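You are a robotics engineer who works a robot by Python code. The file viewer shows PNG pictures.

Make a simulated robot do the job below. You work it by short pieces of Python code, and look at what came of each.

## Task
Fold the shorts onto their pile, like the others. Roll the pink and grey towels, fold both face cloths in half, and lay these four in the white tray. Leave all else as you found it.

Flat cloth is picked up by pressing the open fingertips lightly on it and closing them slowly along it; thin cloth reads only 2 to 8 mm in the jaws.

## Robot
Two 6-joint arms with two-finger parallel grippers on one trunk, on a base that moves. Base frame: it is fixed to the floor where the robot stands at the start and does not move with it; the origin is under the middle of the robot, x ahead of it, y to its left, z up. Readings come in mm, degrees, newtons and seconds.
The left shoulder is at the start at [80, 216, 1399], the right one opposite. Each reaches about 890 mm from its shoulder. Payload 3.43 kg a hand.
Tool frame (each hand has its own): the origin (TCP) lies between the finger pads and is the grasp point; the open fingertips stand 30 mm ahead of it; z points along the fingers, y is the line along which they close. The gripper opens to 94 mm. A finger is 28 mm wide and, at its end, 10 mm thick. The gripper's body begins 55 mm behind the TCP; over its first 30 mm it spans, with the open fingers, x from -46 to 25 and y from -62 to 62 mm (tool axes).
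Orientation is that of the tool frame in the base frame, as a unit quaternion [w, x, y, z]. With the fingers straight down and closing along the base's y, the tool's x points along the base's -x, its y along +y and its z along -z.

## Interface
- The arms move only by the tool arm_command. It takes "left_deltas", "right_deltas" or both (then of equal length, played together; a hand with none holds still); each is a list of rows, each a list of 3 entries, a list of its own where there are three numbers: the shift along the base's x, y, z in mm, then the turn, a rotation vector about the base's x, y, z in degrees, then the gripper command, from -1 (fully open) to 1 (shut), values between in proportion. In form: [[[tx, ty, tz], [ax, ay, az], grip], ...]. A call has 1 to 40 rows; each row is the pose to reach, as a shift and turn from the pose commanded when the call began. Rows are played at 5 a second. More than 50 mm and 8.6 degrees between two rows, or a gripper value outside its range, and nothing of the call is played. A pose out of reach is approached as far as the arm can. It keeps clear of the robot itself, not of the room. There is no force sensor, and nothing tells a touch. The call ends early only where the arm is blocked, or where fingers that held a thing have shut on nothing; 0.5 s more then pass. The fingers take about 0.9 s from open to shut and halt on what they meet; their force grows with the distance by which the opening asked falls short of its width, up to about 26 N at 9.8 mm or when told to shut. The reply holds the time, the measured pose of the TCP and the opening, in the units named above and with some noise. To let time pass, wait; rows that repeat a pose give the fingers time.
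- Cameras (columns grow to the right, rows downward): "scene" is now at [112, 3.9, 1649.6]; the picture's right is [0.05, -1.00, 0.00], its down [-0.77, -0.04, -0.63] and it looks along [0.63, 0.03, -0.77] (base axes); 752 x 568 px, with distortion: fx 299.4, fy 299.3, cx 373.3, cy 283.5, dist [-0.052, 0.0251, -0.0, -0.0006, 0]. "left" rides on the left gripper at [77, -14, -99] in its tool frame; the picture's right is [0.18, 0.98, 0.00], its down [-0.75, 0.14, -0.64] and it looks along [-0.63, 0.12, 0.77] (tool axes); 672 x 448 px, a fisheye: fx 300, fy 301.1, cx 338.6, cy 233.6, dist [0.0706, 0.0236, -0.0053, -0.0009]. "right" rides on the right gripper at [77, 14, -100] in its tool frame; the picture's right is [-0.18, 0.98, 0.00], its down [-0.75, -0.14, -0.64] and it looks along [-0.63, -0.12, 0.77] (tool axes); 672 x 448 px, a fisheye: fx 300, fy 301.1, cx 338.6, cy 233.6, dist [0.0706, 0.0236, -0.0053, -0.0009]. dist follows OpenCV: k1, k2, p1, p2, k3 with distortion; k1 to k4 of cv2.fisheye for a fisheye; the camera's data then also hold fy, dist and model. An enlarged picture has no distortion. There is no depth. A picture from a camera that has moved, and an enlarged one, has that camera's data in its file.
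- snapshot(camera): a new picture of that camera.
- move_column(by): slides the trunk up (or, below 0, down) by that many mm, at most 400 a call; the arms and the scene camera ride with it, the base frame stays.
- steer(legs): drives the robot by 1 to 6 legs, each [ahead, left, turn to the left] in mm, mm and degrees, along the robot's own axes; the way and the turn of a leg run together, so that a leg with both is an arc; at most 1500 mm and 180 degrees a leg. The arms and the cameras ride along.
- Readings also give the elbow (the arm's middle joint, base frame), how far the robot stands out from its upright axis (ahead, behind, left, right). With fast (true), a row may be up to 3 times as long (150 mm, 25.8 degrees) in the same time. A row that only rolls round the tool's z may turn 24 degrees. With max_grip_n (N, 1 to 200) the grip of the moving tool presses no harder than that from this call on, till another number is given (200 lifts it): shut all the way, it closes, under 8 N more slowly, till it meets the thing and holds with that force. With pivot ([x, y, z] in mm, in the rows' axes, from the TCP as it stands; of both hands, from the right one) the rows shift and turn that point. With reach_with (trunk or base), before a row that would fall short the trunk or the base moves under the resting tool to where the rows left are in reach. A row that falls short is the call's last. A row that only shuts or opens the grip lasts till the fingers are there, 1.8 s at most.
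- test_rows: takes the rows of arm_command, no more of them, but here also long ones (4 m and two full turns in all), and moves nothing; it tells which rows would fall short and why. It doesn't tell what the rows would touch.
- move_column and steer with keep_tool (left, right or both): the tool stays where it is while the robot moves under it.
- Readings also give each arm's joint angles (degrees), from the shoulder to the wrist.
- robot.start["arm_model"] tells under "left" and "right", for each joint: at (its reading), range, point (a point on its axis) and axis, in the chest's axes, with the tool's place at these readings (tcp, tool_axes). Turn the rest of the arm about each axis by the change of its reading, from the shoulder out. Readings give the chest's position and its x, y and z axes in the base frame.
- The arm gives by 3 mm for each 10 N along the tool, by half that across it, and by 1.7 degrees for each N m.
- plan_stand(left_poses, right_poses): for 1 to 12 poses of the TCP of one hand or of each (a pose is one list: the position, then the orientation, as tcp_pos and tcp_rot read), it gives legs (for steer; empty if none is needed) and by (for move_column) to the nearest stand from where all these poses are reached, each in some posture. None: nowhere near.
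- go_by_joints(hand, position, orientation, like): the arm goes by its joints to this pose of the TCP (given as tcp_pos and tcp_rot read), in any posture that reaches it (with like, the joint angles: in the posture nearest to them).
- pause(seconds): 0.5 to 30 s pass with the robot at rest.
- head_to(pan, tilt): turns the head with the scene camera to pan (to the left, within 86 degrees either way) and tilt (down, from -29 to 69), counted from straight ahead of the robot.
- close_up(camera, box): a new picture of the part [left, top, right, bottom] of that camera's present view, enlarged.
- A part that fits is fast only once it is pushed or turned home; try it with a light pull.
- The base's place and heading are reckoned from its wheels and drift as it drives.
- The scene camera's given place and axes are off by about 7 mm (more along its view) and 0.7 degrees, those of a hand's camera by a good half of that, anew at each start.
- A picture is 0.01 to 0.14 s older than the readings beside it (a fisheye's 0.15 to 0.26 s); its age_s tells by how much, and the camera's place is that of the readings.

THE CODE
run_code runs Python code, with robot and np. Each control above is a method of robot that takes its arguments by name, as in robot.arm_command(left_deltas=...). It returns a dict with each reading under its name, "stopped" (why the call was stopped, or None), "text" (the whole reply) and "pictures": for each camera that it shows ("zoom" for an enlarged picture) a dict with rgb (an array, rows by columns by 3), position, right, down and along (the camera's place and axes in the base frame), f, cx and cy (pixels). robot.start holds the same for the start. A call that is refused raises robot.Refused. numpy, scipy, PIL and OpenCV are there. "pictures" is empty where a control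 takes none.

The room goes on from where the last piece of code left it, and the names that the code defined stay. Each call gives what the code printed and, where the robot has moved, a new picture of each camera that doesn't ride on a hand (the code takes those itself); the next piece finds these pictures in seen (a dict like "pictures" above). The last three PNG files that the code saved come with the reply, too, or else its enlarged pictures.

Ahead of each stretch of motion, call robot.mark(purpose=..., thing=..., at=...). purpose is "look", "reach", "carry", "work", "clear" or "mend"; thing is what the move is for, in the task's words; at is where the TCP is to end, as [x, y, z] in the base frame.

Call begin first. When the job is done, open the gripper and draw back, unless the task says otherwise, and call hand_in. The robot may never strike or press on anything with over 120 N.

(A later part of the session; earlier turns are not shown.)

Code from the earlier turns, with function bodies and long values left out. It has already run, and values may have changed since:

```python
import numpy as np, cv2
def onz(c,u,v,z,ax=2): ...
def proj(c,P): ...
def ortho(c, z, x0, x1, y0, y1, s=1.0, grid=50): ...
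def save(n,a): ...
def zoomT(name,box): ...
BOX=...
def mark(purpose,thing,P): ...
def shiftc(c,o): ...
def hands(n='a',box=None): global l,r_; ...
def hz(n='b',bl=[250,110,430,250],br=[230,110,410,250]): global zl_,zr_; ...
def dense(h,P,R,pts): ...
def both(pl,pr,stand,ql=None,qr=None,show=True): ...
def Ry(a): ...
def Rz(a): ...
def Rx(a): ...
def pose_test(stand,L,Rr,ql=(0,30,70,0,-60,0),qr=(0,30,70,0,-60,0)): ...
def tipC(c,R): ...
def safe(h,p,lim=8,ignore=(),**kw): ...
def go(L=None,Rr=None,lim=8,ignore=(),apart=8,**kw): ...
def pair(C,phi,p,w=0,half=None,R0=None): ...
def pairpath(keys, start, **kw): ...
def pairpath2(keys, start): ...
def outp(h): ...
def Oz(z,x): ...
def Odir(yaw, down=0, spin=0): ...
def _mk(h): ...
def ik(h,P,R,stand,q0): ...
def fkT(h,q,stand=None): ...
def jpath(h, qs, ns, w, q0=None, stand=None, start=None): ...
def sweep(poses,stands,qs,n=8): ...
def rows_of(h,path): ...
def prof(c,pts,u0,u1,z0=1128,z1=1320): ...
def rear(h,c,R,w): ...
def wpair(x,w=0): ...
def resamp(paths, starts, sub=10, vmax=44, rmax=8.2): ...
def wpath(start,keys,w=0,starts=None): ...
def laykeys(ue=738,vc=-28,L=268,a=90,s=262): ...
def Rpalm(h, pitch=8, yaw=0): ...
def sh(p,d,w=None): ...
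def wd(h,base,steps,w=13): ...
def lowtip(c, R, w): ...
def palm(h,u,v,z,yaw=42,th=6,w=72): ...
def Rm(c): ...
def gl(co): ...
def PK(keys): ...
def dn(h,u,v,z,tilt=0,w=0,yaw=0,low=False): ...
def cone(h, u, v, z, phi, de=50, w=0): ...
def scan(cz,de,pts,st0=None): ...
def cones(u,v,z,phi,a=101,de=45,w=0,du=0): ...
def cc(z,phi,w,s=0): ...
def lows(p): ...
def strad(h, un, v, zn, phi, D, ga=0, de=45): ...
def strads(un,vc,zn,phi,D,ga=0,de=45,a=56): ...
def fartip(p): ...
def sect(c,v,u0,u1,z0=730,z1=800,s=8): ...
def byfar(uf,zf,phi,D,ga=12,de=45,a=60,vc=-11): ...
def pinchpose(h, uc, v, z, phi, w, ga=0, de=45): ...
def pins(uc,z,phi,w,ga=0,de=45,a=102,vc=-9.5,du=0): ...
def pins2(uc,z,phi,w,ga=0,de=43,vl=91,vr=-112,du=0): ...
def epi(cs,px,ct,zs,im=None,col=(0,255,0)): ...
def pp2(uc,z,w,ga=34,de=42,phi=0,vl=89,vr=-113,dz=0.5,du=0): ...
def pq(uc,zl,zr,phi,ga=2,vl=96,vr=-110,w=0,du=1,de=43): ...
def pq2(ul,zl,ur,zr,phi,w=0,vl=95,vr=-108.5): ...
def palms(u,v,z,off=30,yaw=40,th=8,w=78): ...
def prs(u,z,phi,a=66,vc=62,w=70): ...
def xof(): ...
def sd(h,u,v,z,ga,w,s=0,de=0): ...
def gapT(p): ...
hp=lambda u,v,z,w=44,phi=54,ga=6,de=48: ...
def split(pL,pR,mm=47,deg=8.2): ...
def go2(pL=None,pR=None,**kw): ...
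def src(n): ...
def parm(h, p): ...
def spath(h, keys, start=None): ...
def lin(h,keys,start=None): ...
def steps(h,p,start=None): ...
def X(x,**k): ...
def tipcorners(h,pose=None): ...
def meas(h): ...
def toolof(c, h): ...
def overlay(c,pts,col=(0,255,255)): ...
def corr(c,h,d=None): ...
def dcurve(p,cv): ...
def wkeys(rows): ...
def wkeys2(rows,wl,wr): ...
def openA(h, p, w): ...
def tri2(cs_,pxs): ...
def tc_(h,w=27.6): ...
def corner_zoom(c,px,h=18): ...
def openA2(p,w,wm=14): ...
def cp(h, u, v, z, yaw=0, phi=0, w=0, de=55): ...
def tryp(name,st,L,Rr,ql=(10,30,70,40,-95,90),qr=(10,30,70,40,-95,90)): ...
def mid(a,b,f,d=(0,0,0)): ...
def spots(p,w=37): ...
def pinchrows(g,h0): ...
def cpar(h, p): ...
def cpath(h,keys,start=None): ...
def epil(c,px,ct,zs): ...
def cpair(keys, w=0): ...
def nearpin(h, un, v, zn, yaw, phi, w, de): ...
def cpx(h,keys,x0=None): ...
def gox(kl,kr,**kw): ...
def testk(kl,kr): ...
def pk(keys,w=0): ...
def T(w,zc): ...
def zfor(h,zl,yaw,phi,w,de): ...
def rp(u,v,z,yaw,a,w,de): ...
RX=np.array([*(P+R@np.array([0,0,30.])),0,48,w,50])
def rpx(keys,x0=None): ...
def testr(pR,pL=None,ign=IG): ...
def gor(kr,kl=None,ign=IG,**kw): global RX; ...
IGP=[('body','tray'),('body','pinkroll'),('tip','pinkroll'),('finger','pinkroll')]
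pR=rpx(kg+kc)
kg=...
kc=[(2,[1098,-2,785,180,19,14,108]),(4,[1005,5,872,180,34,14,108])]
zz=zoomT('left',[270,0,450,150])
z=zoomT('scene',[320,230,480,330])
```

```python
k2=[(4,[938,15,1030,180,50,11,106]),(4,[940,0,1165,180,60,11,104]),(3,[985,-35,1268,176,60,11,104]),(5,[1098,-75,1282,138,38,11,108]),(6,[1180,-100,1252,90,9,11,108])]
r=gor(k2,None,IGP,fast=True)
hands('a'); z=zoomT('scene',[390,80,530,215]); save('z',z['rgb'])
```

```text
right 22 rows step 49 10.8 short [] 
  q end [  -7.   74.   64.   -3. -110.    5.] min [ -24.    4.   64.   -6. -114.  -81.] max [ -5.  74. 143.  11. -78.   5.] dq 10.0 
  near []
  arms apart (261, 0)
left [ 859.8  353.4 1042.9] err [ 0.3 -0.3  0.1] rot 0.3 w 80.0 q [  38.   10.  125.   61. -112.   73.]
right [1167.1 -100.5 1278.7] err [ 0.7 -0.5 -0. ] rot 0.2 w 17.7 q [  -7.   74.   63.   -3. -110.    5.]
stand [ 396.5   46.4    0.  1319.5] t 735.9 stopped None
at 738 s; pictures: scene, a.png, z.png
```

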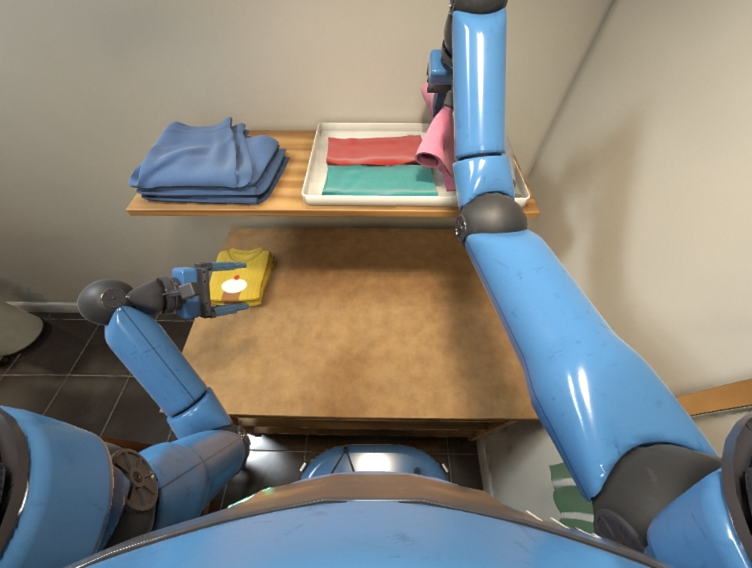

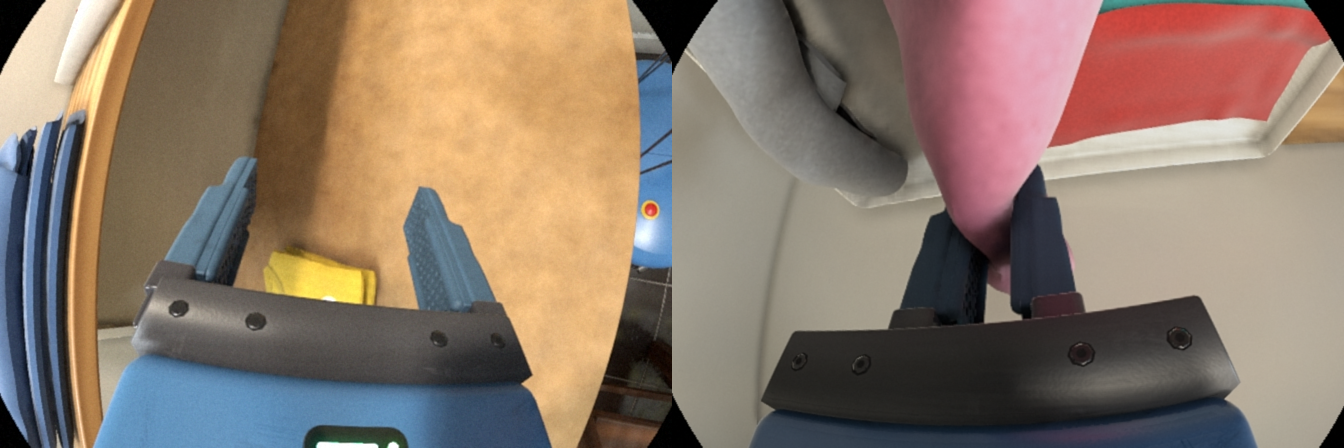

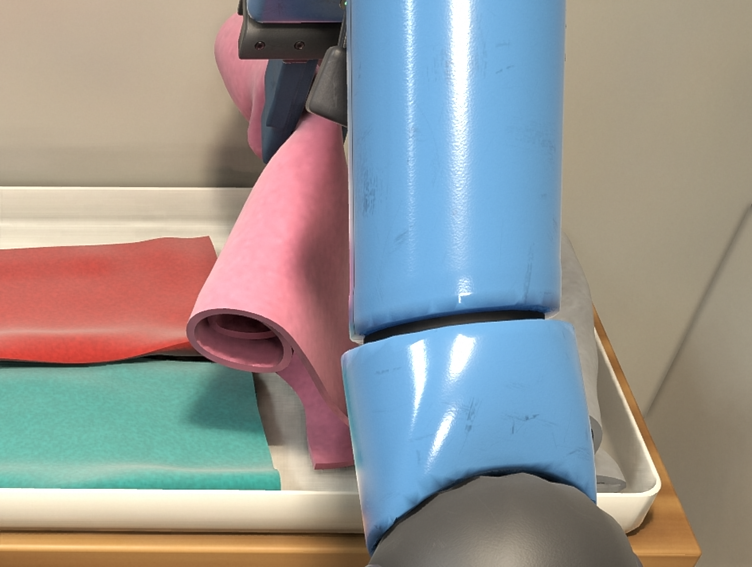

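```python
for uu in (1060,1075,1090):
    print(uu,[onz(z,*p,uu,0).round() for p in [(240,340),(188,330),(255,372),(295,352),(345,420)]])
print('tail corner',onz(z,315,468,1126).round(),onz(z,352,466,1126).round(),onz(z,305,410,1126).round())
print('far end',[onz(z,216,45,uu,0).round() for uu in (1260,1290)])
zz=zoomT('scene',[410,135,470,200]); save('c',zz['rgb'])
zl=zoomT('left',[150,0,400,120]); save('d',zl['rgb'])
```

```text
1060 [array([1060.,  -60., 1212.]), array([1060.,  -33., 1217.]), array([1060.,  -71., 1194.]), array([1060.,  -89., 1205.]), array([1060., -123., 1165.])]
1075 [array([1075.,  -63., 1202.]), array([1075.,  -36., 1208.]), array([1075.,  -74., 1184.]), array([1075.,  -93., 1195.]), array([1075., -128., 1154.])]
1090 [array([1090.,  -66., 1192.]), array([1090.,  -38., 1198.]), array([1090.,  -77., 1173.]), array([1090.,  -97., 1186.]), array([1090., -133., 1143.])]
tail corner [1070. -117. 1126.] [1072. -138. 1126.] [1122. -118. 1126.]
far end [array([1260.,  -59., 1263.]), array([1290.,  -64., 1251.])]
at 739 s; pictures: c.png, d.png
```

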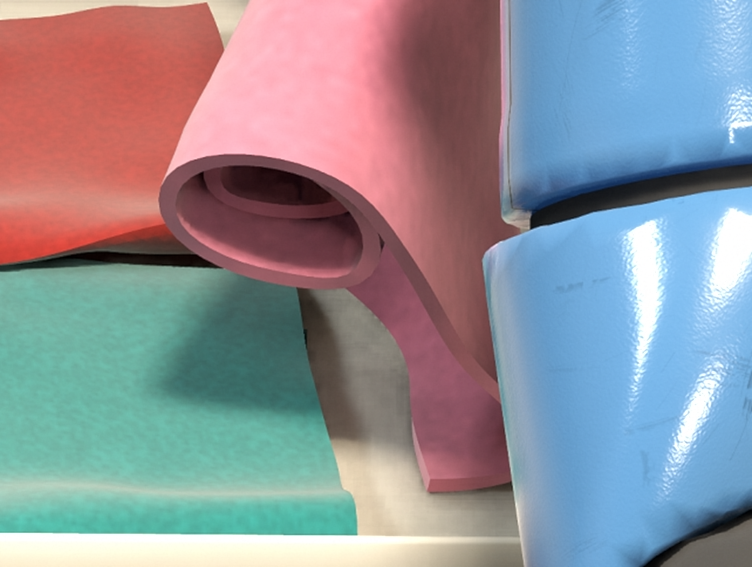

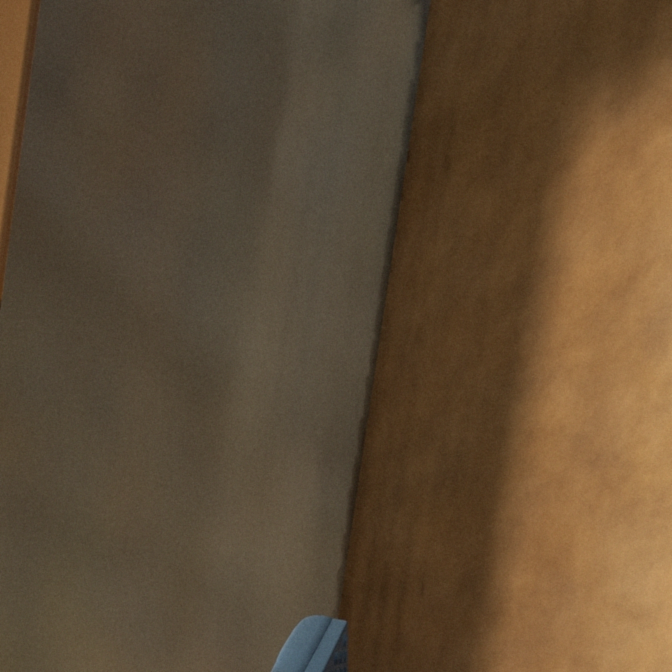

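```python
def rp(u,v,z,yaw,a,w,de,b=0):
    R=Ry(-a)@Rz(yaw)@Ry(b)@Odir(90,de,0)
    return [np.array([u,v,z],float)-R@np.array([0,0,30.]),R,w]
RX=np.append(RX[:7],0.)
print((rp(0,0,0,90,0,0,108,15)[1][:,2]).round(2))
k3=[(3,[1182,-62,1258,90,7,11,108,10]),(2,[1182,-78,1232,90,4,11,108,14]),(3,[1182,-128,1192,90,2,11,108,15]),(3,[1182,-172,1162,90,0,11,108,15]),(2,[1182,-188,1144,90,0,11,108,15])]
pR=rpx(k3); testr(pR,None,IGP); print(lows(rp(1182,-188,1144,90,0,18,108,15)))
```

```text
[ 0.3 -0.2 -0.9]
right 13 rows step 23 3.9 short [] 
  q end [  -4.   68.   56.  -16. -105.   -6.] min [ -14.   68.   50.  -19. -110.   -6.] max [  -4.   79.   60.   -9. -105.    5.] dq 4.0 
  near []
True
  arms apart (261, 0)
every row is in reach
[1135.2 1152.  1201.4 1239.5]
at 739 s; pictures: scene
```

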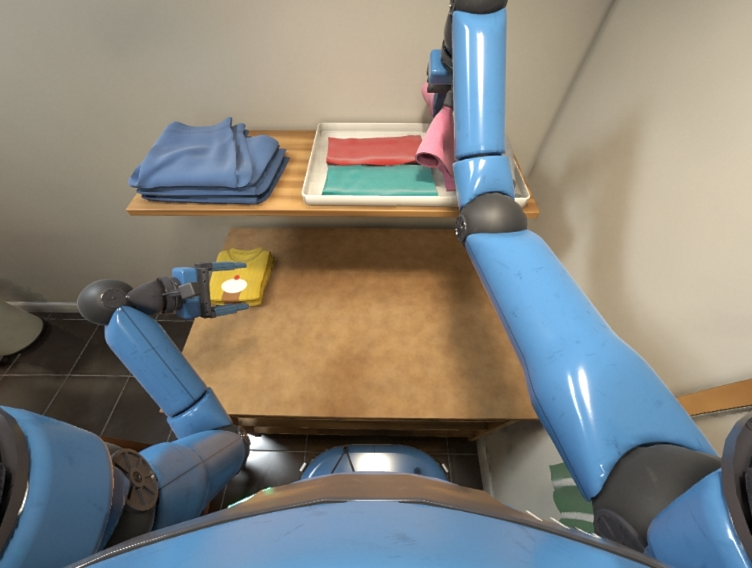

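```python
k3=[(2,[1182,-92,1276,90,9,11,108,6]),(2,[1183,-60,1276,90,8,11,108,11]),(2,[1183,-70,1240,90,4,11,108,14]),(3,[1183,-124,1196,90,2,11,108,15]),(3,[1183,-172,1164,90,0,11,108,15]),(2,[1183,-189,1145,90,0,11,108,15])]
mark('carry','pink towel',rp(*k3[-1][1])[0])
r=gor(k3,None,IGP)
hands('a'); z=zoomT('scene',[410,105,530,215]); save('z',z['rgb'])
```

```text
right 14 rows step 25 3.1 short [] 
  q end [  -3.   68.   55.  -16. -105.   -6.] min [ -14.   68.   48.  -19. -111.   -6.] max [  -3.   81.   61.   -7. -105.    4.] dq 4.0 
  near []
  arms apart (261, 0)
left [ 859.1  353.1 1043.4] err [-0.4 -0.6  0.6] rot 0.4 w 80.0 q [  38.   10.  125.   61. -112.   73.]
right [1173.9 -182.1 1174.2] err [ 0.2 -0.5  1.6] rot 0.3 w 17.7 q [  -4.   68.   55.  -16. -105.   -6.]
stand [ 395.6   46.2    0.  1319.6] t 741.8 stopped None
at 742 s; pictures: scene, a.png, z.png
```

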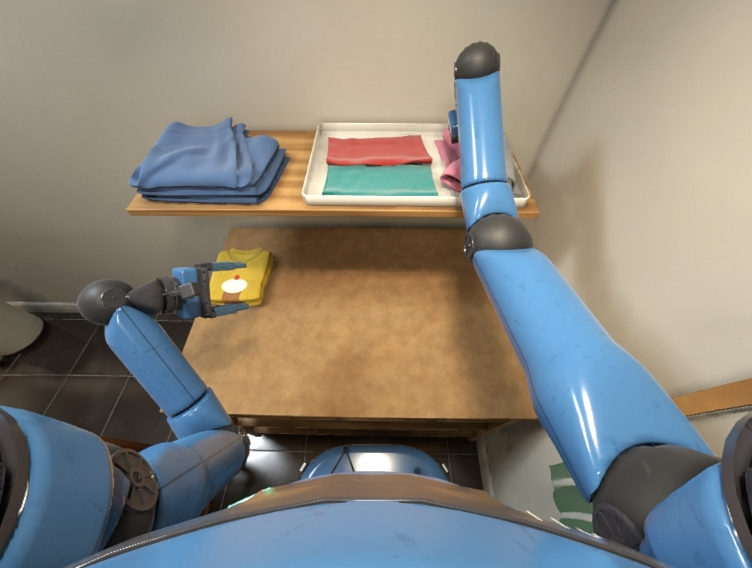

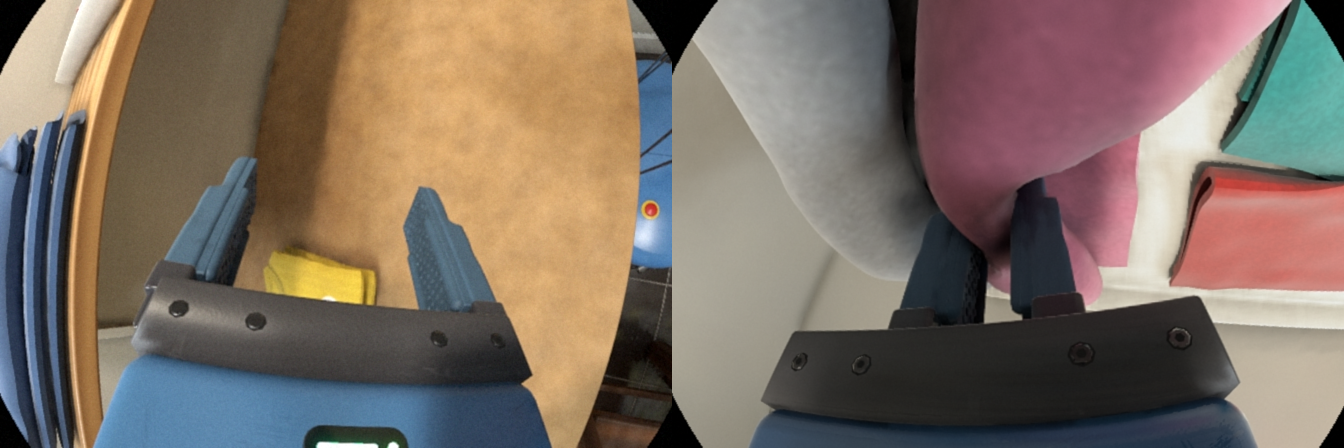

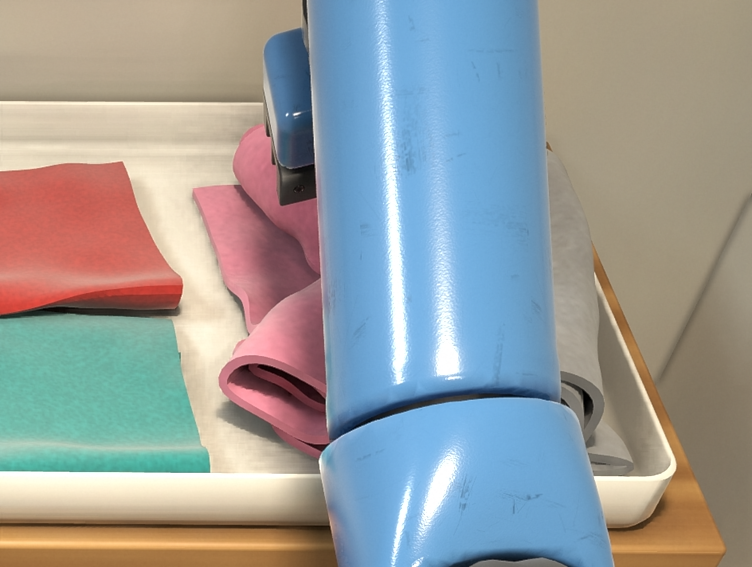

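```python
k4=[(3,[1183,-172,1149,90,0,14,108,26]),(3,[1183,-166,1153,90,0,56,108,22]),(2,[1180,-156,1185,90,2,66,108,18]),(4,[1125,-175,1245,90,22,70,108,2])]
print([lows(rp(*k[1])) for k in k4])
mark('clear','pink towel',rp(*k4[-1][1])[0])
r=gor(k4,None,IGP)
hands('a'); z=zoomT('scene',[410,105,530,215]); save('z',z['rgb'])
```

```text
[array([1137.9, 1152.6, 1192.4, 1237.9]), array([1135. , 1150.5, 1201.7, 1244.7]), array([1167.5, 1183.5, 1237. , 1275. ]), array([1235.2, 1249.7, 1292.4, 1294.3])]
right 12 rows step 29 8.7 short [] 
  q end [  -0.   57.   96.   -2. -114.   -1.] min [  -9.   57.   52.  -28. -114.   -6.] max [  -0.   71.   96.   -2. -103.   -1.] dq 12.0 
  near [((38, 1), ('body', 'tray'))]
  arms apart (261, 0)
Traceback (most recent call last):
  File "code372", line 4, in <module>
    r=gor(k4,None,IGP)
  File "code351", line 4, in gor
    r=go(pL,pR,ignore=ign,**kw)
  File "code59", line 21, in go
    return play(L,Rr,**kw)
Refused: row 12 steps farther than a row can; nothing moved
at 742 s; pictures: scene
```

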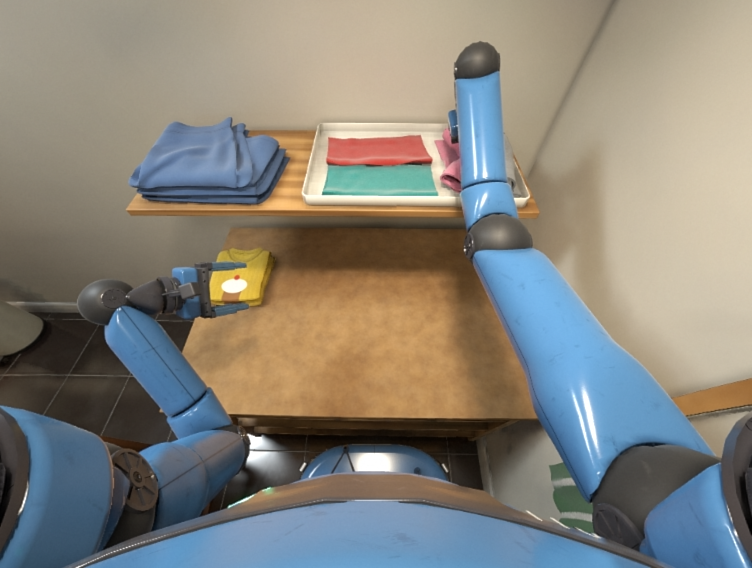

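```python
k4=[(3,[1183,-172,1149,90,0,14,108,26]),(3,[1183,-166,1153,90,0,56,108,22]),(2,[1180,-156,1188,90,3,66,108,18]),(3,[1140,-170,1235,90,19,70,108,8]),(4,[1060,-215,1238,90,38,70,108,-6])]
r=gor(k4,None,IGP)
hands('a'); z=zoomT('scene',[410,105,530,215]); save('z',z['rgb'])
```

```text
right 15 rows step 29 7.0 short [] 
  q end [  10.   42.  121.   15. -108.    1.] min [  -9.   42.   52.  -28. -112.   -6.] max [  10.   70.  121.   15. -103.    1.] dq 12.0 
  near [((38, 1), ('body', 'tray'))]
  arms apart (261, 0)
left [ 859.5  353.3 1043.1] err [ 0.  -0.4  0.3] rot 0.3 w 80.0 q [  38.   10.  125.   61. -112.   73.]
right [1035.  -217.8 1255.2] err [-0.2  0.2  0.5] rot 0.2 w 69.8 q [  10.   42.  121.   14. -108.    0.]
stand [ 396.2   46.4    0.  1319.5] t 745.4 stopped None
at 745 s; pictures: scene, a.png, z.png
```

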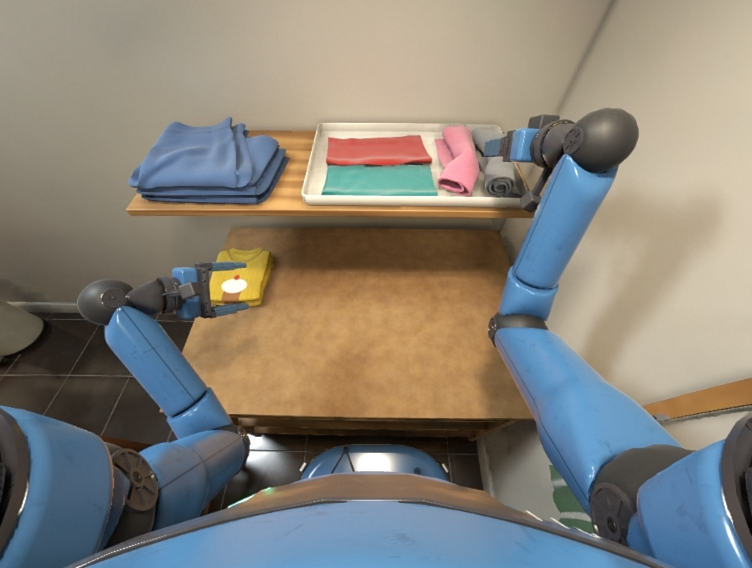

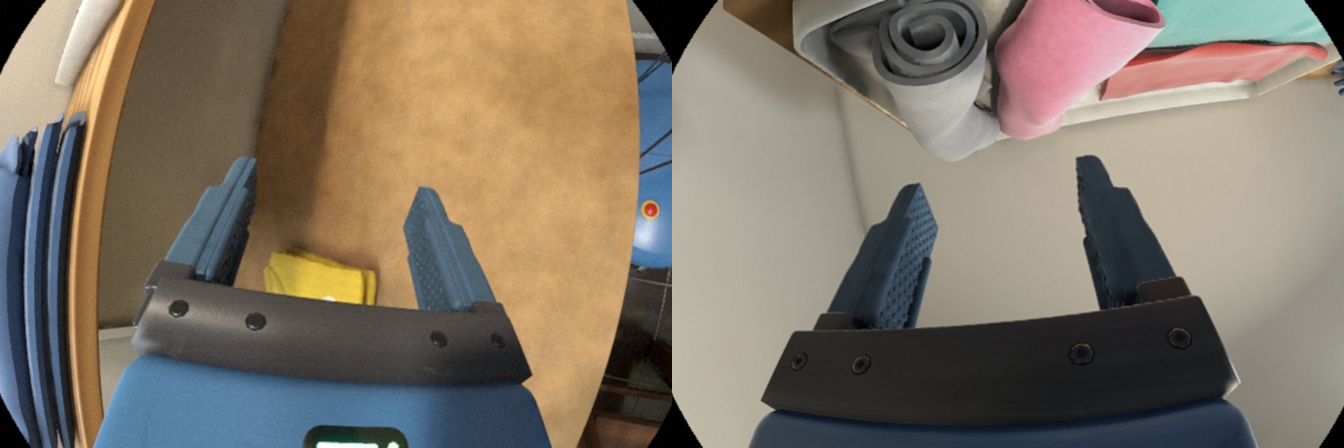

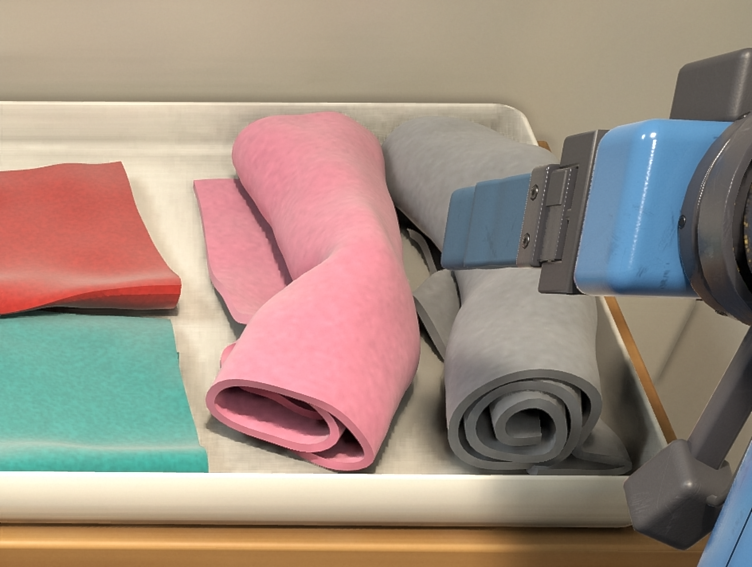

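```python
o=ortho(z,1150,1020,1340,-310,-70,2.2,50); save('o',o)
print('left',[onz(z,*p,1148).round() for p in [(207,400),(245,328),(290,280),(262,220),(233,160)]])
print('right',[onz(z,*p,1150).round() for p in [(372,460),(410,385),(420,330),(400,240),(384,150)]])
print('tail',[onz(z,*p,1127).round() for p in [(193,181),(210,275),(235,322),(222,355)]])
zz=zoomT('right',[290,0,520,170]); save('c',zz['rgb'])
```

```text
left [array([1074.,  -92., 1148.]), array([1127., -116., 1148.]), array([1165., -143., 1148.]), array([1216., -137., 1148.]), array([1272., -129., 1148.])]
right [array([1030., -158., 1150.]), array([1082., -184., 1150.]), array([1123., -197., 1150.]), array([1196., -202., 1150.]), array([1278., -209., 1150.])]
tail [array([1289., -114., 1127.]), array([1202., -113., 1127.]), array([1162., -120., 1127.]), array([1136., -111., 1127.])]
at 745 s; pictures: o.png, c.png
```

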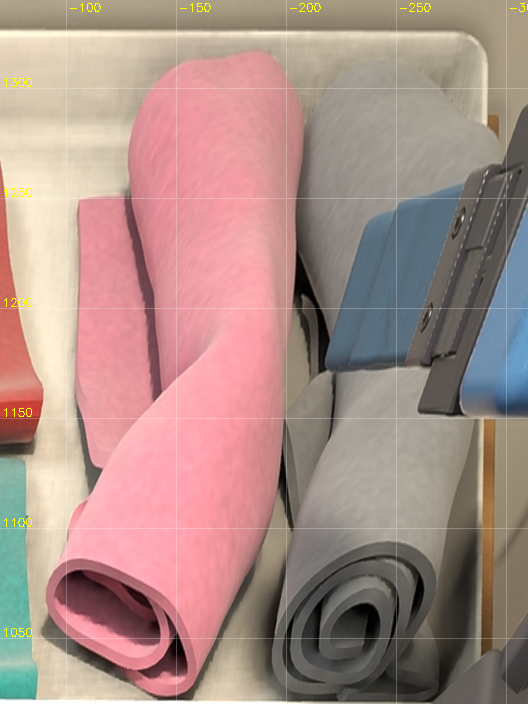

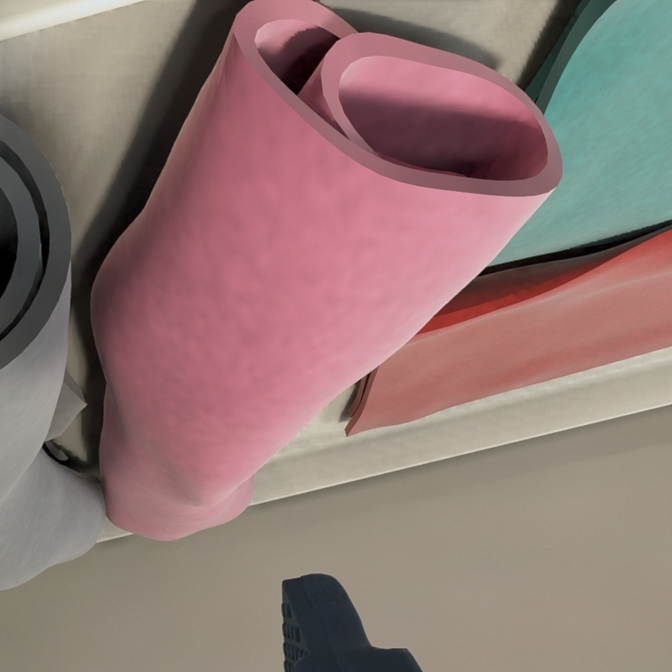

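```python
k5=[(5,[1108,-85,1215,90,25,8,108,0]),(3,[1108,-72,1150,90,17,8,108,0]),(2,[1108,-98,1147,90,17,8,108,0]),(3,[1108,-126,1144,90,17,8,108,0]),(2,[1104,-112,1172,90,21,8,108,0]),(3,[1075,-120,1235,90,34,20,108,0]),(3,[1040,-215,1238,90,42,40,108,-6])]
print(lows(rp(*k5[1][1])))
mark('work','pink towel',rp(*k5[3][1])[0])
r=gor(k5,None,IGP)
hands('a'); z=zoomT('scene',[410,105,530,215]); save('z',z['rgb'])
```

```text
[1142.5 1158.4 1205.3 1211.5]
right 21 rows step 47 4.9 short [] 
  q end [  11.   38.  127.   16. -106.    1.] min [ -11.   38.   97.   -7. -111.    1.] max [  11.   51.  127.   16. -106.    7.] dq 11.0 
  near []
  arms apart (261, 0)
left [ 859.6  354.  1042.9] err [0.1 0.3 0.1] rot 0.3 w 80.0 q [  38.   10.  125.   61. -112.   73.]
right [1013.9 -217.8 1253. ] err [-0.2  0.2  0.1] rot 0.2 w 40.0 q [  11.   38.  127.   16. -106.    1.]
stand [ 396.2   47.1    0.  1319.5] t 750.2 stopped None
at 750 s; pictures: scene, a.png, z.png
```

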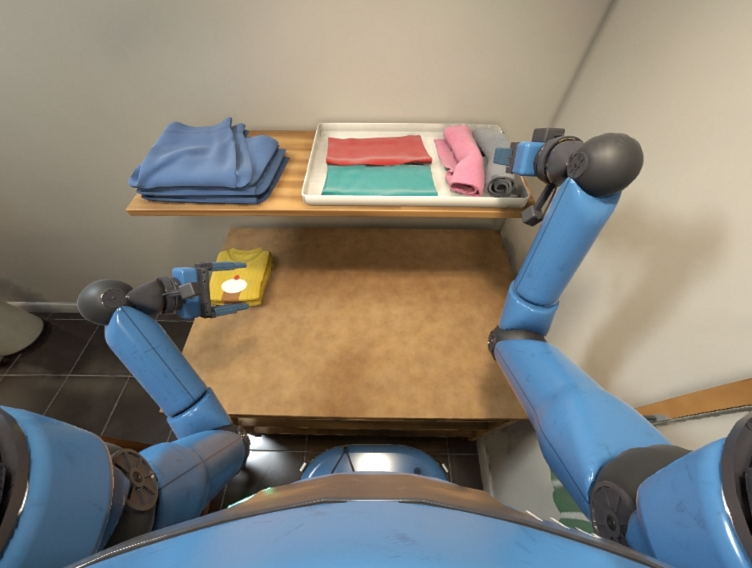

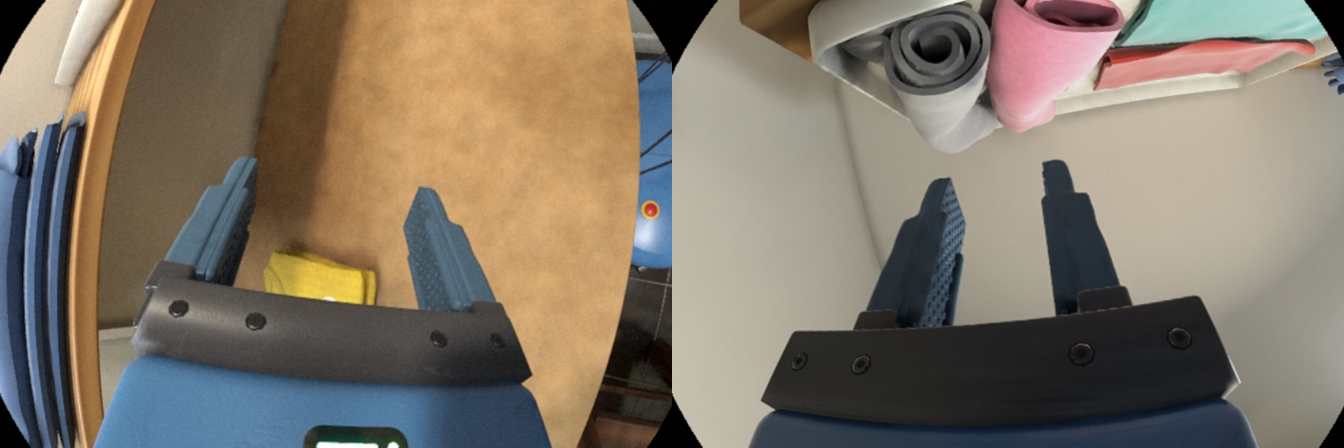

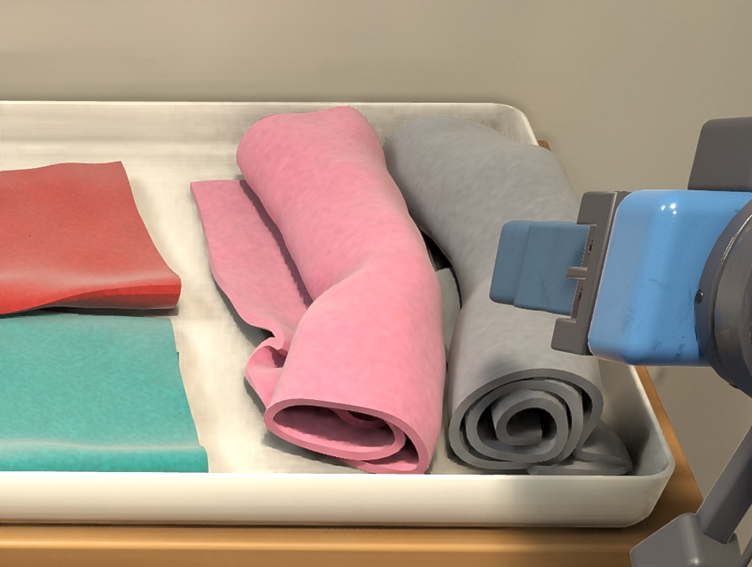

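```python
zz=zoomT('right',[290,0,470,160]); save('c',zz['rgb'])
print(zz['position'] if isinstance(zz,dict) else '', z['position'])
from PIL import Image, ImageDraw
def drawsec(c,u,vc,zc,a,b,img,col):
    d=ImageDraw.Draw(img); pts=[tuple(np.array(proj(c,[u,vc+a*np.cos(t),zc+b*np.sin(t)])).ravel()[:2]) for t in np.linspace(0,2*np.pi,40)]; d.line(pts,fill=col,width=1)
i1=Image.fromarray(z['rgb']); i2=Image.fromarray(zz['rgb'])
for u,vc,zc,a,b,col in [(1120,-168,1152,34,26,'blue'),(1185,-183,1153,28,27,'green'),(1250,-172,1152,34,26,'yellow')]:
    drawsec(z,u,vc,zc,a,b,i1,col); drawsec(zz,u,vc,zc,a,b,i2,col)
save('z',np.array(i1)); save('c',np.array(i2))
```

```text
[ 900.4 -206.9 1234.6] [ 509.7   52.1 1571.3]
at 750 s; pictures: z.png, c.png
```

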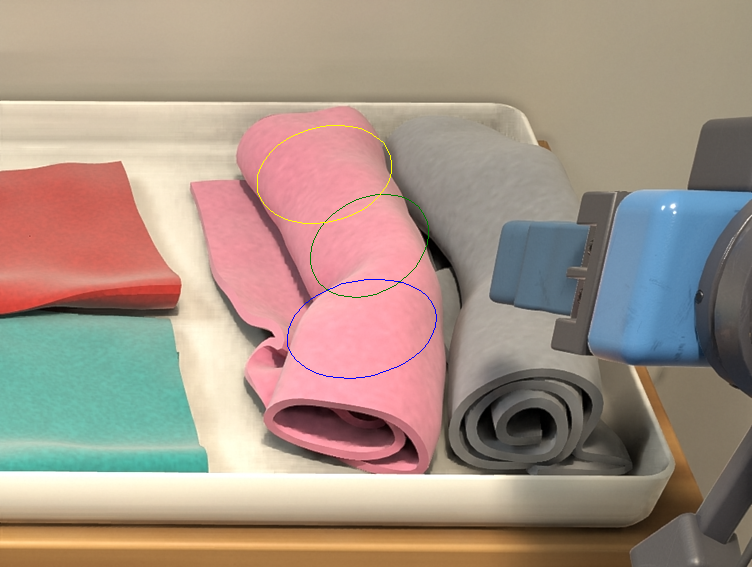

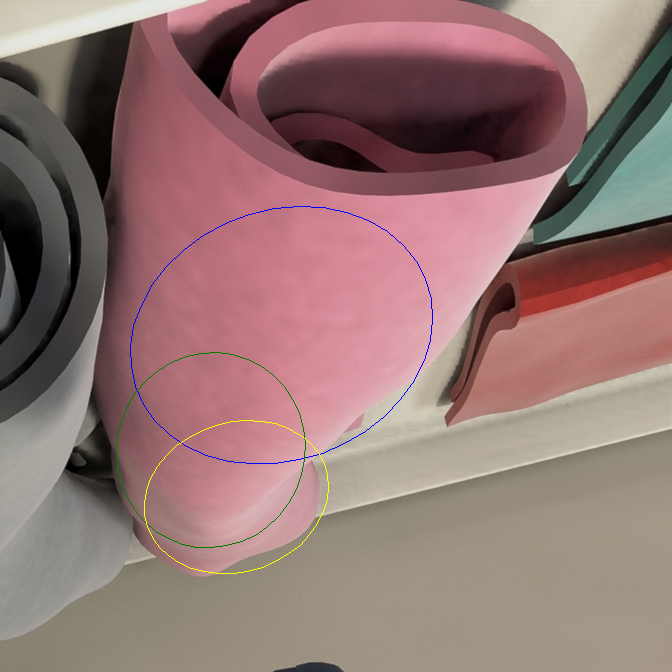

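```python
k6=[(5,[1165,-198,1215,90,12,10,108,0]),(3,[1198,-195,1171,90,1,10,108,0]),(3,[1198,-165,1171,90,1,10,108,0]),(3,[1198,-134,1169,90,1,10,108,0]),(2,[1192,-132,1205,90,5,10,108,0]),(4,[1120,-170,1245,90,24,25,108,-2]),(3,[1045,-220,1240,90,41,40,108,-6])]
mark('work','pink towel',rp(*k6[3][1])[0])
r=gor(k6,None,IGP)
hands('a'); z=zoomT('scene',[410,105,530,215]); save('z',z['rgb'])
```

```text
right 23 rows step 36 7.4 short [] 
  q end [  11.   39.  126.   16. -106.    0.] min [  -3.   39.   49.   -1. -113.   -2.] max [  11.   74.  126.   16. -103.    3.] dq 12.0 
  near []
  arms apart (261, 0)
left [ 858.8  352.7 1043.7] err [-0.7 -1.   0.9] rot 0.4 w 80.0 q [  38.   10.  125.   61. -112.   73.]
right [1018.8 -224.3 1255.8] err [-0.6 -1.3  0.5] rot 0.3 w 40.3 q [  11.   39.  126.   16. -106.    1.]
stand [ 395.2   45.3    0.  1319.6] t 755.3 stopped None
at 755 s; pictures: scene, a.png, z.png
```

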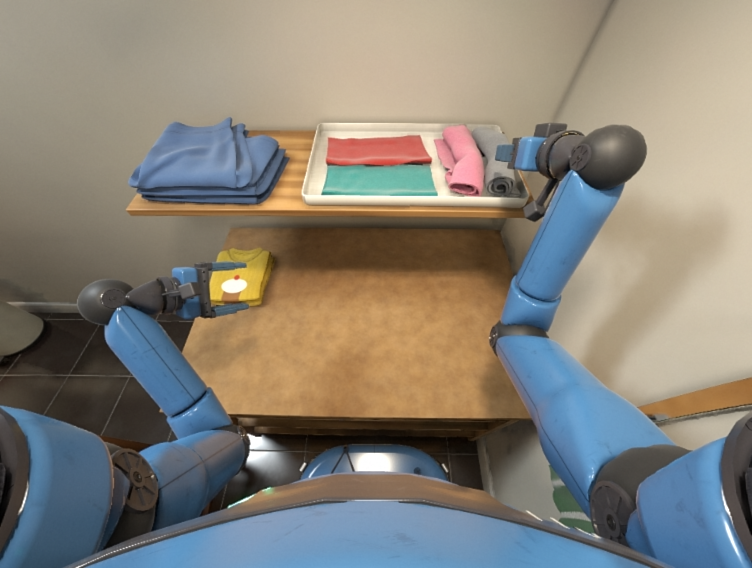

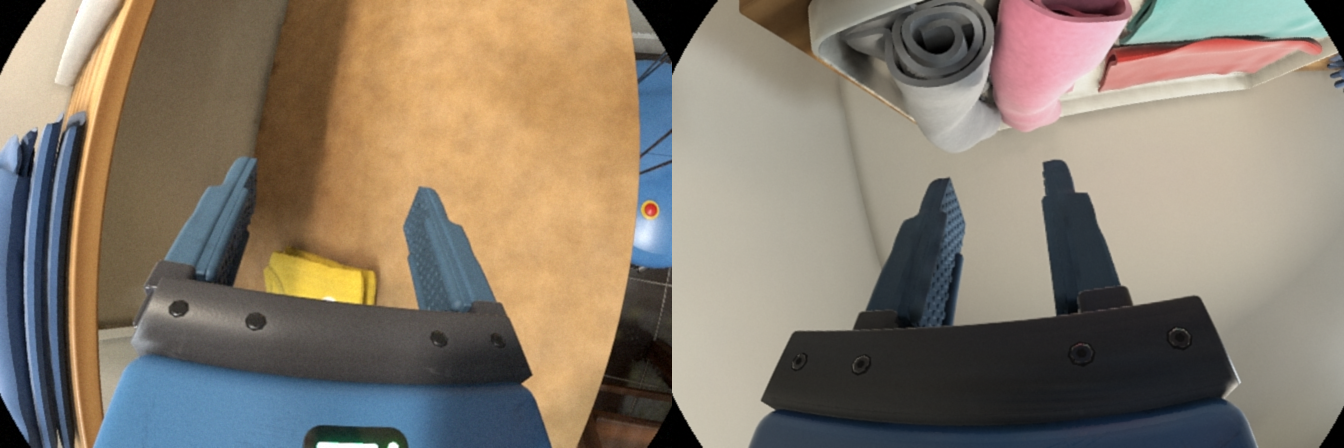

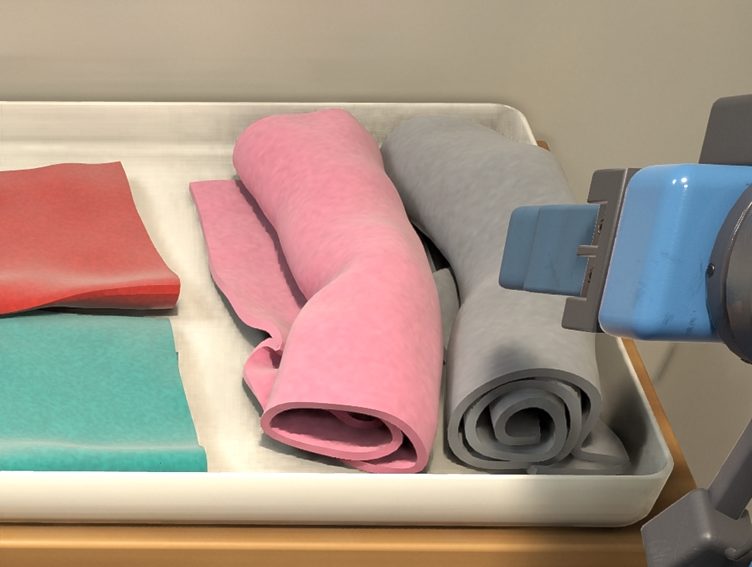

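```python
k6=[(5,[1185,-198,1215,90,14,10,108,0]),(3,[1218,-196,1163,90,5,10,108,0]),(3,[1218,-162,1162,90,5,10,108,0]),(3,[1218,-124,1160,90,5,10,108,0])]
mark('work','pink towel',rp(*k6[3][1])[0])
r=gor(k6,None,IGP)
hands('a'); z=zoomT('scene',[410,105,530,215]); save('z',z['rgb'])
```

```text
right 14 rows step 39 6.9 short [] 
  q end [ -4.  74.  46.  -2. -96.   4.] min [  -4.   46.   46.   -2. -109.   -2.] max [  8.  74. 115.  11. -96.   4.] dq 11.0 
  near []
  arms apart (261, 0)
left [ 859.6  353.5 1043.1] err [ 0.1 -0.2  0.3] rot 0.3 w 80.0 q [  38.   10.  125.   61. -112.   73.]
right [1206.3 -124.2 1188.4] err [ 0.1 -0.2  0.8] rot 0.2 w 9.0 q [ -4.  73.  46.  -1. -97.   3.]
stand [ 396.    46.6    0.  1319.5] t 758.5 stopped None
at 759 s; pictures: scene, a.png, z.png
```

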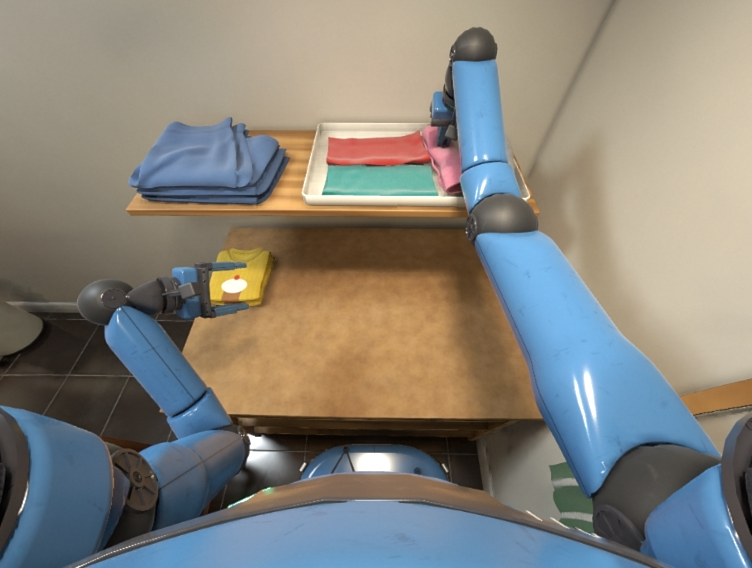

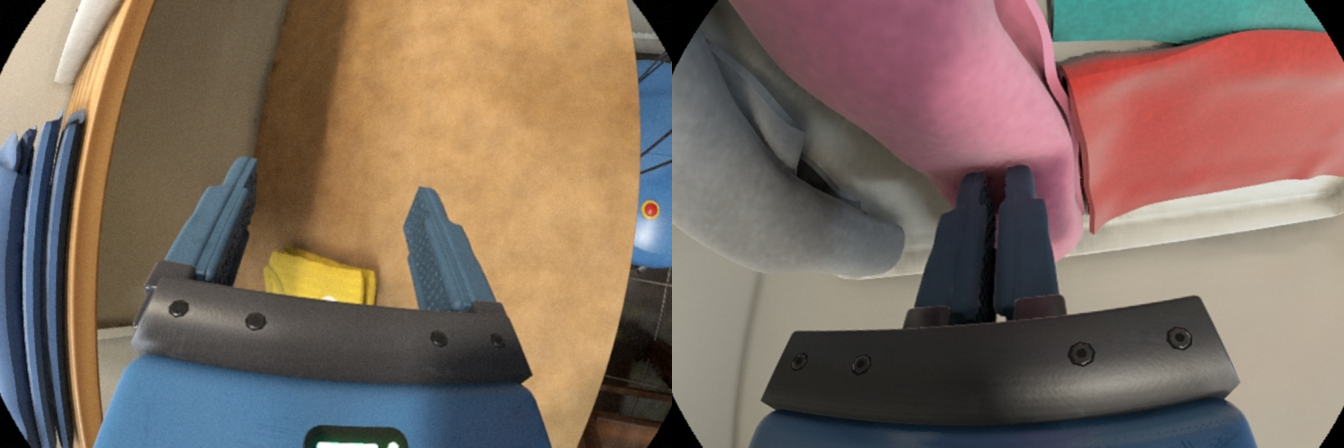

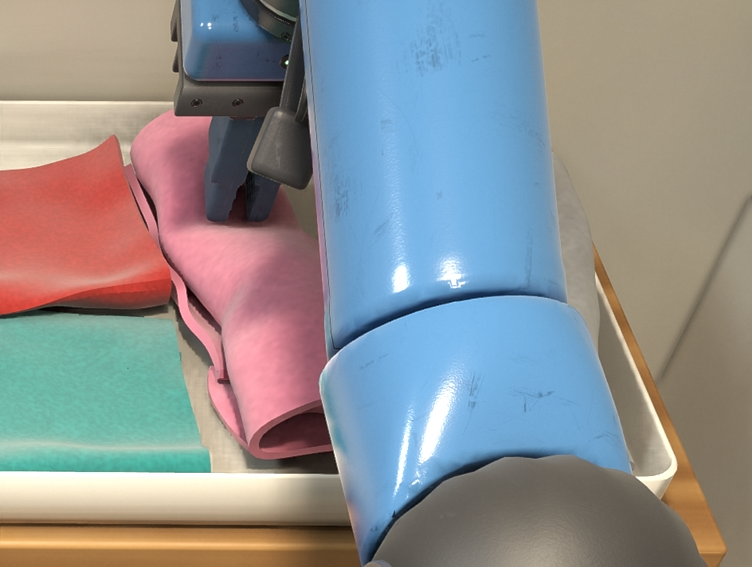

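```python
k7=[(1,[1218,-125,1159,90,5,10,108,0]),(4,[1218,-163,1159,90,5,10,108,0]),(3,[1210,-163,1205,90,7,10,108,0]),(4,[1130,-195,1245,90,24,25,108,-3]),(3,[1050,-230,1240,90,41,40,108,-6])]
mark('work','pink towel',rp(*k7[1][1])[0])
r=gor(k7,None,IGP)
hands('a'); z=zoomT('scene',[400,105,530,215]); save('z',z['rgb'])
```

```text
right 15 rows step 34 6.2 short [] 
  q end [  13.   40.  124.   17. -106.   -0.] min [  -4.   40.   46.   -2. -112.   -0.] max [ 13.  74. 124.  17. -97.   3.] dq 13.0 
  near []
  arms apart (261, 0)
left [ 859.9  353.6 1042.9] err [ 0.4 -0.1  0.1] rot 0.3 w 80.0 q [  38.   10.  125.   61. -112.   73.]
right [1025.  -232.9 1255.3] err [ 0.6  0.1 -0. ] rot 0.3 w 40.0 q [  13.   40.  124.   17. -105.    0.]
stand [ 396.5   46.5    0.  1319.5] t 762.2 stopped None
at 762 s; pictures: scene, a.png, z.png
```

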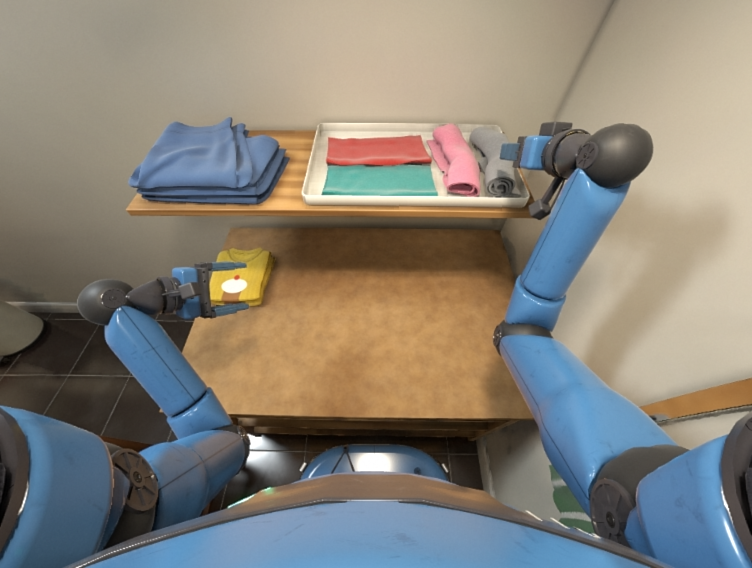

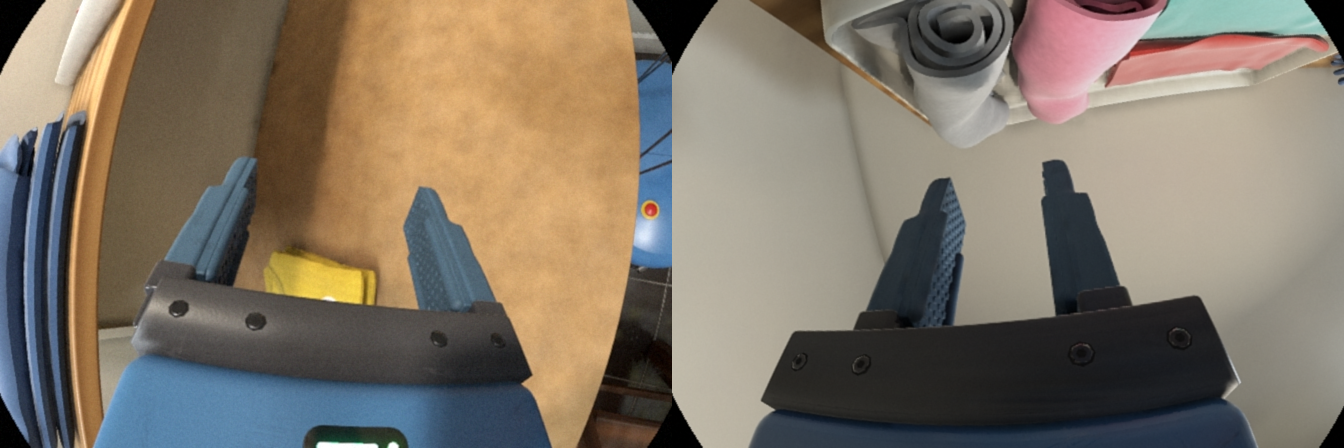

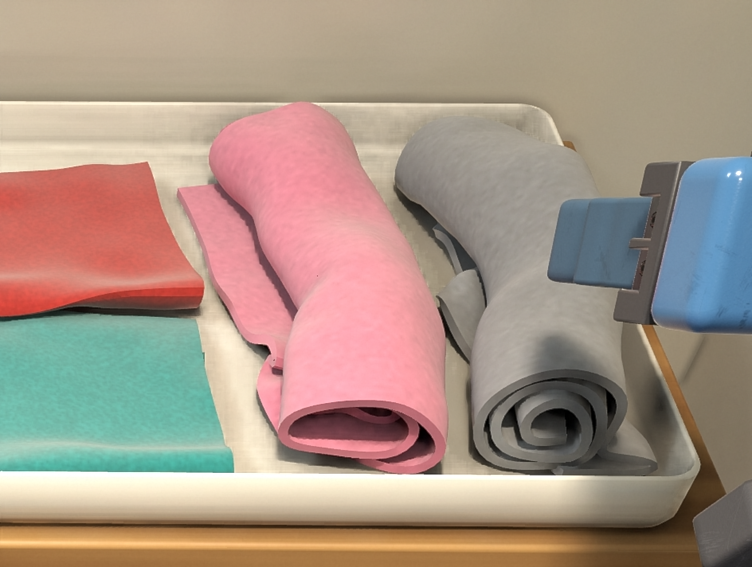

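```python
BOX.pop('pinkroll',None)
k8=[(3,[975,-215,1205,100,56,65,100,-14]),(3,[945,-205,1110,112,58,85,96,-20]),(3,[900,-200,1010,120,48,92,96,-20])]
pR=rpx(k8); testr(pR,None,[])
```

```text
right 9 rows step 36 5.8 short [] 
  q end [  22.    3.  135.   35. -102.  -41.] min [  16.    3.  131.   24. -104.  -41.] max [ 23.  35. 138.  39. -98.  -2.] dq 7.0 
  near []
True
  arms apart (261, 0)
every row is in reach
at 762 s; pictures: scene
```

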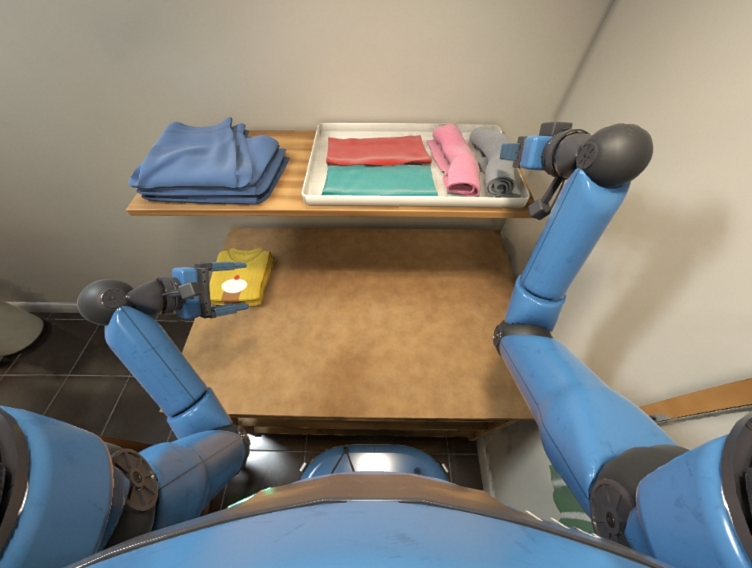

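```python
z1=zoomT('scene',[120,105,300,215]); save('p',z1['rgb'])
z2=zoomT('scene',[298,110,538,215]); save('t',z2['rgb'])
z3=zoomT('right',[140,0,560,170]); save('c',z3['rgb'])
```

```text
at 762 s; pictures: p.png, t.png, c.png
```

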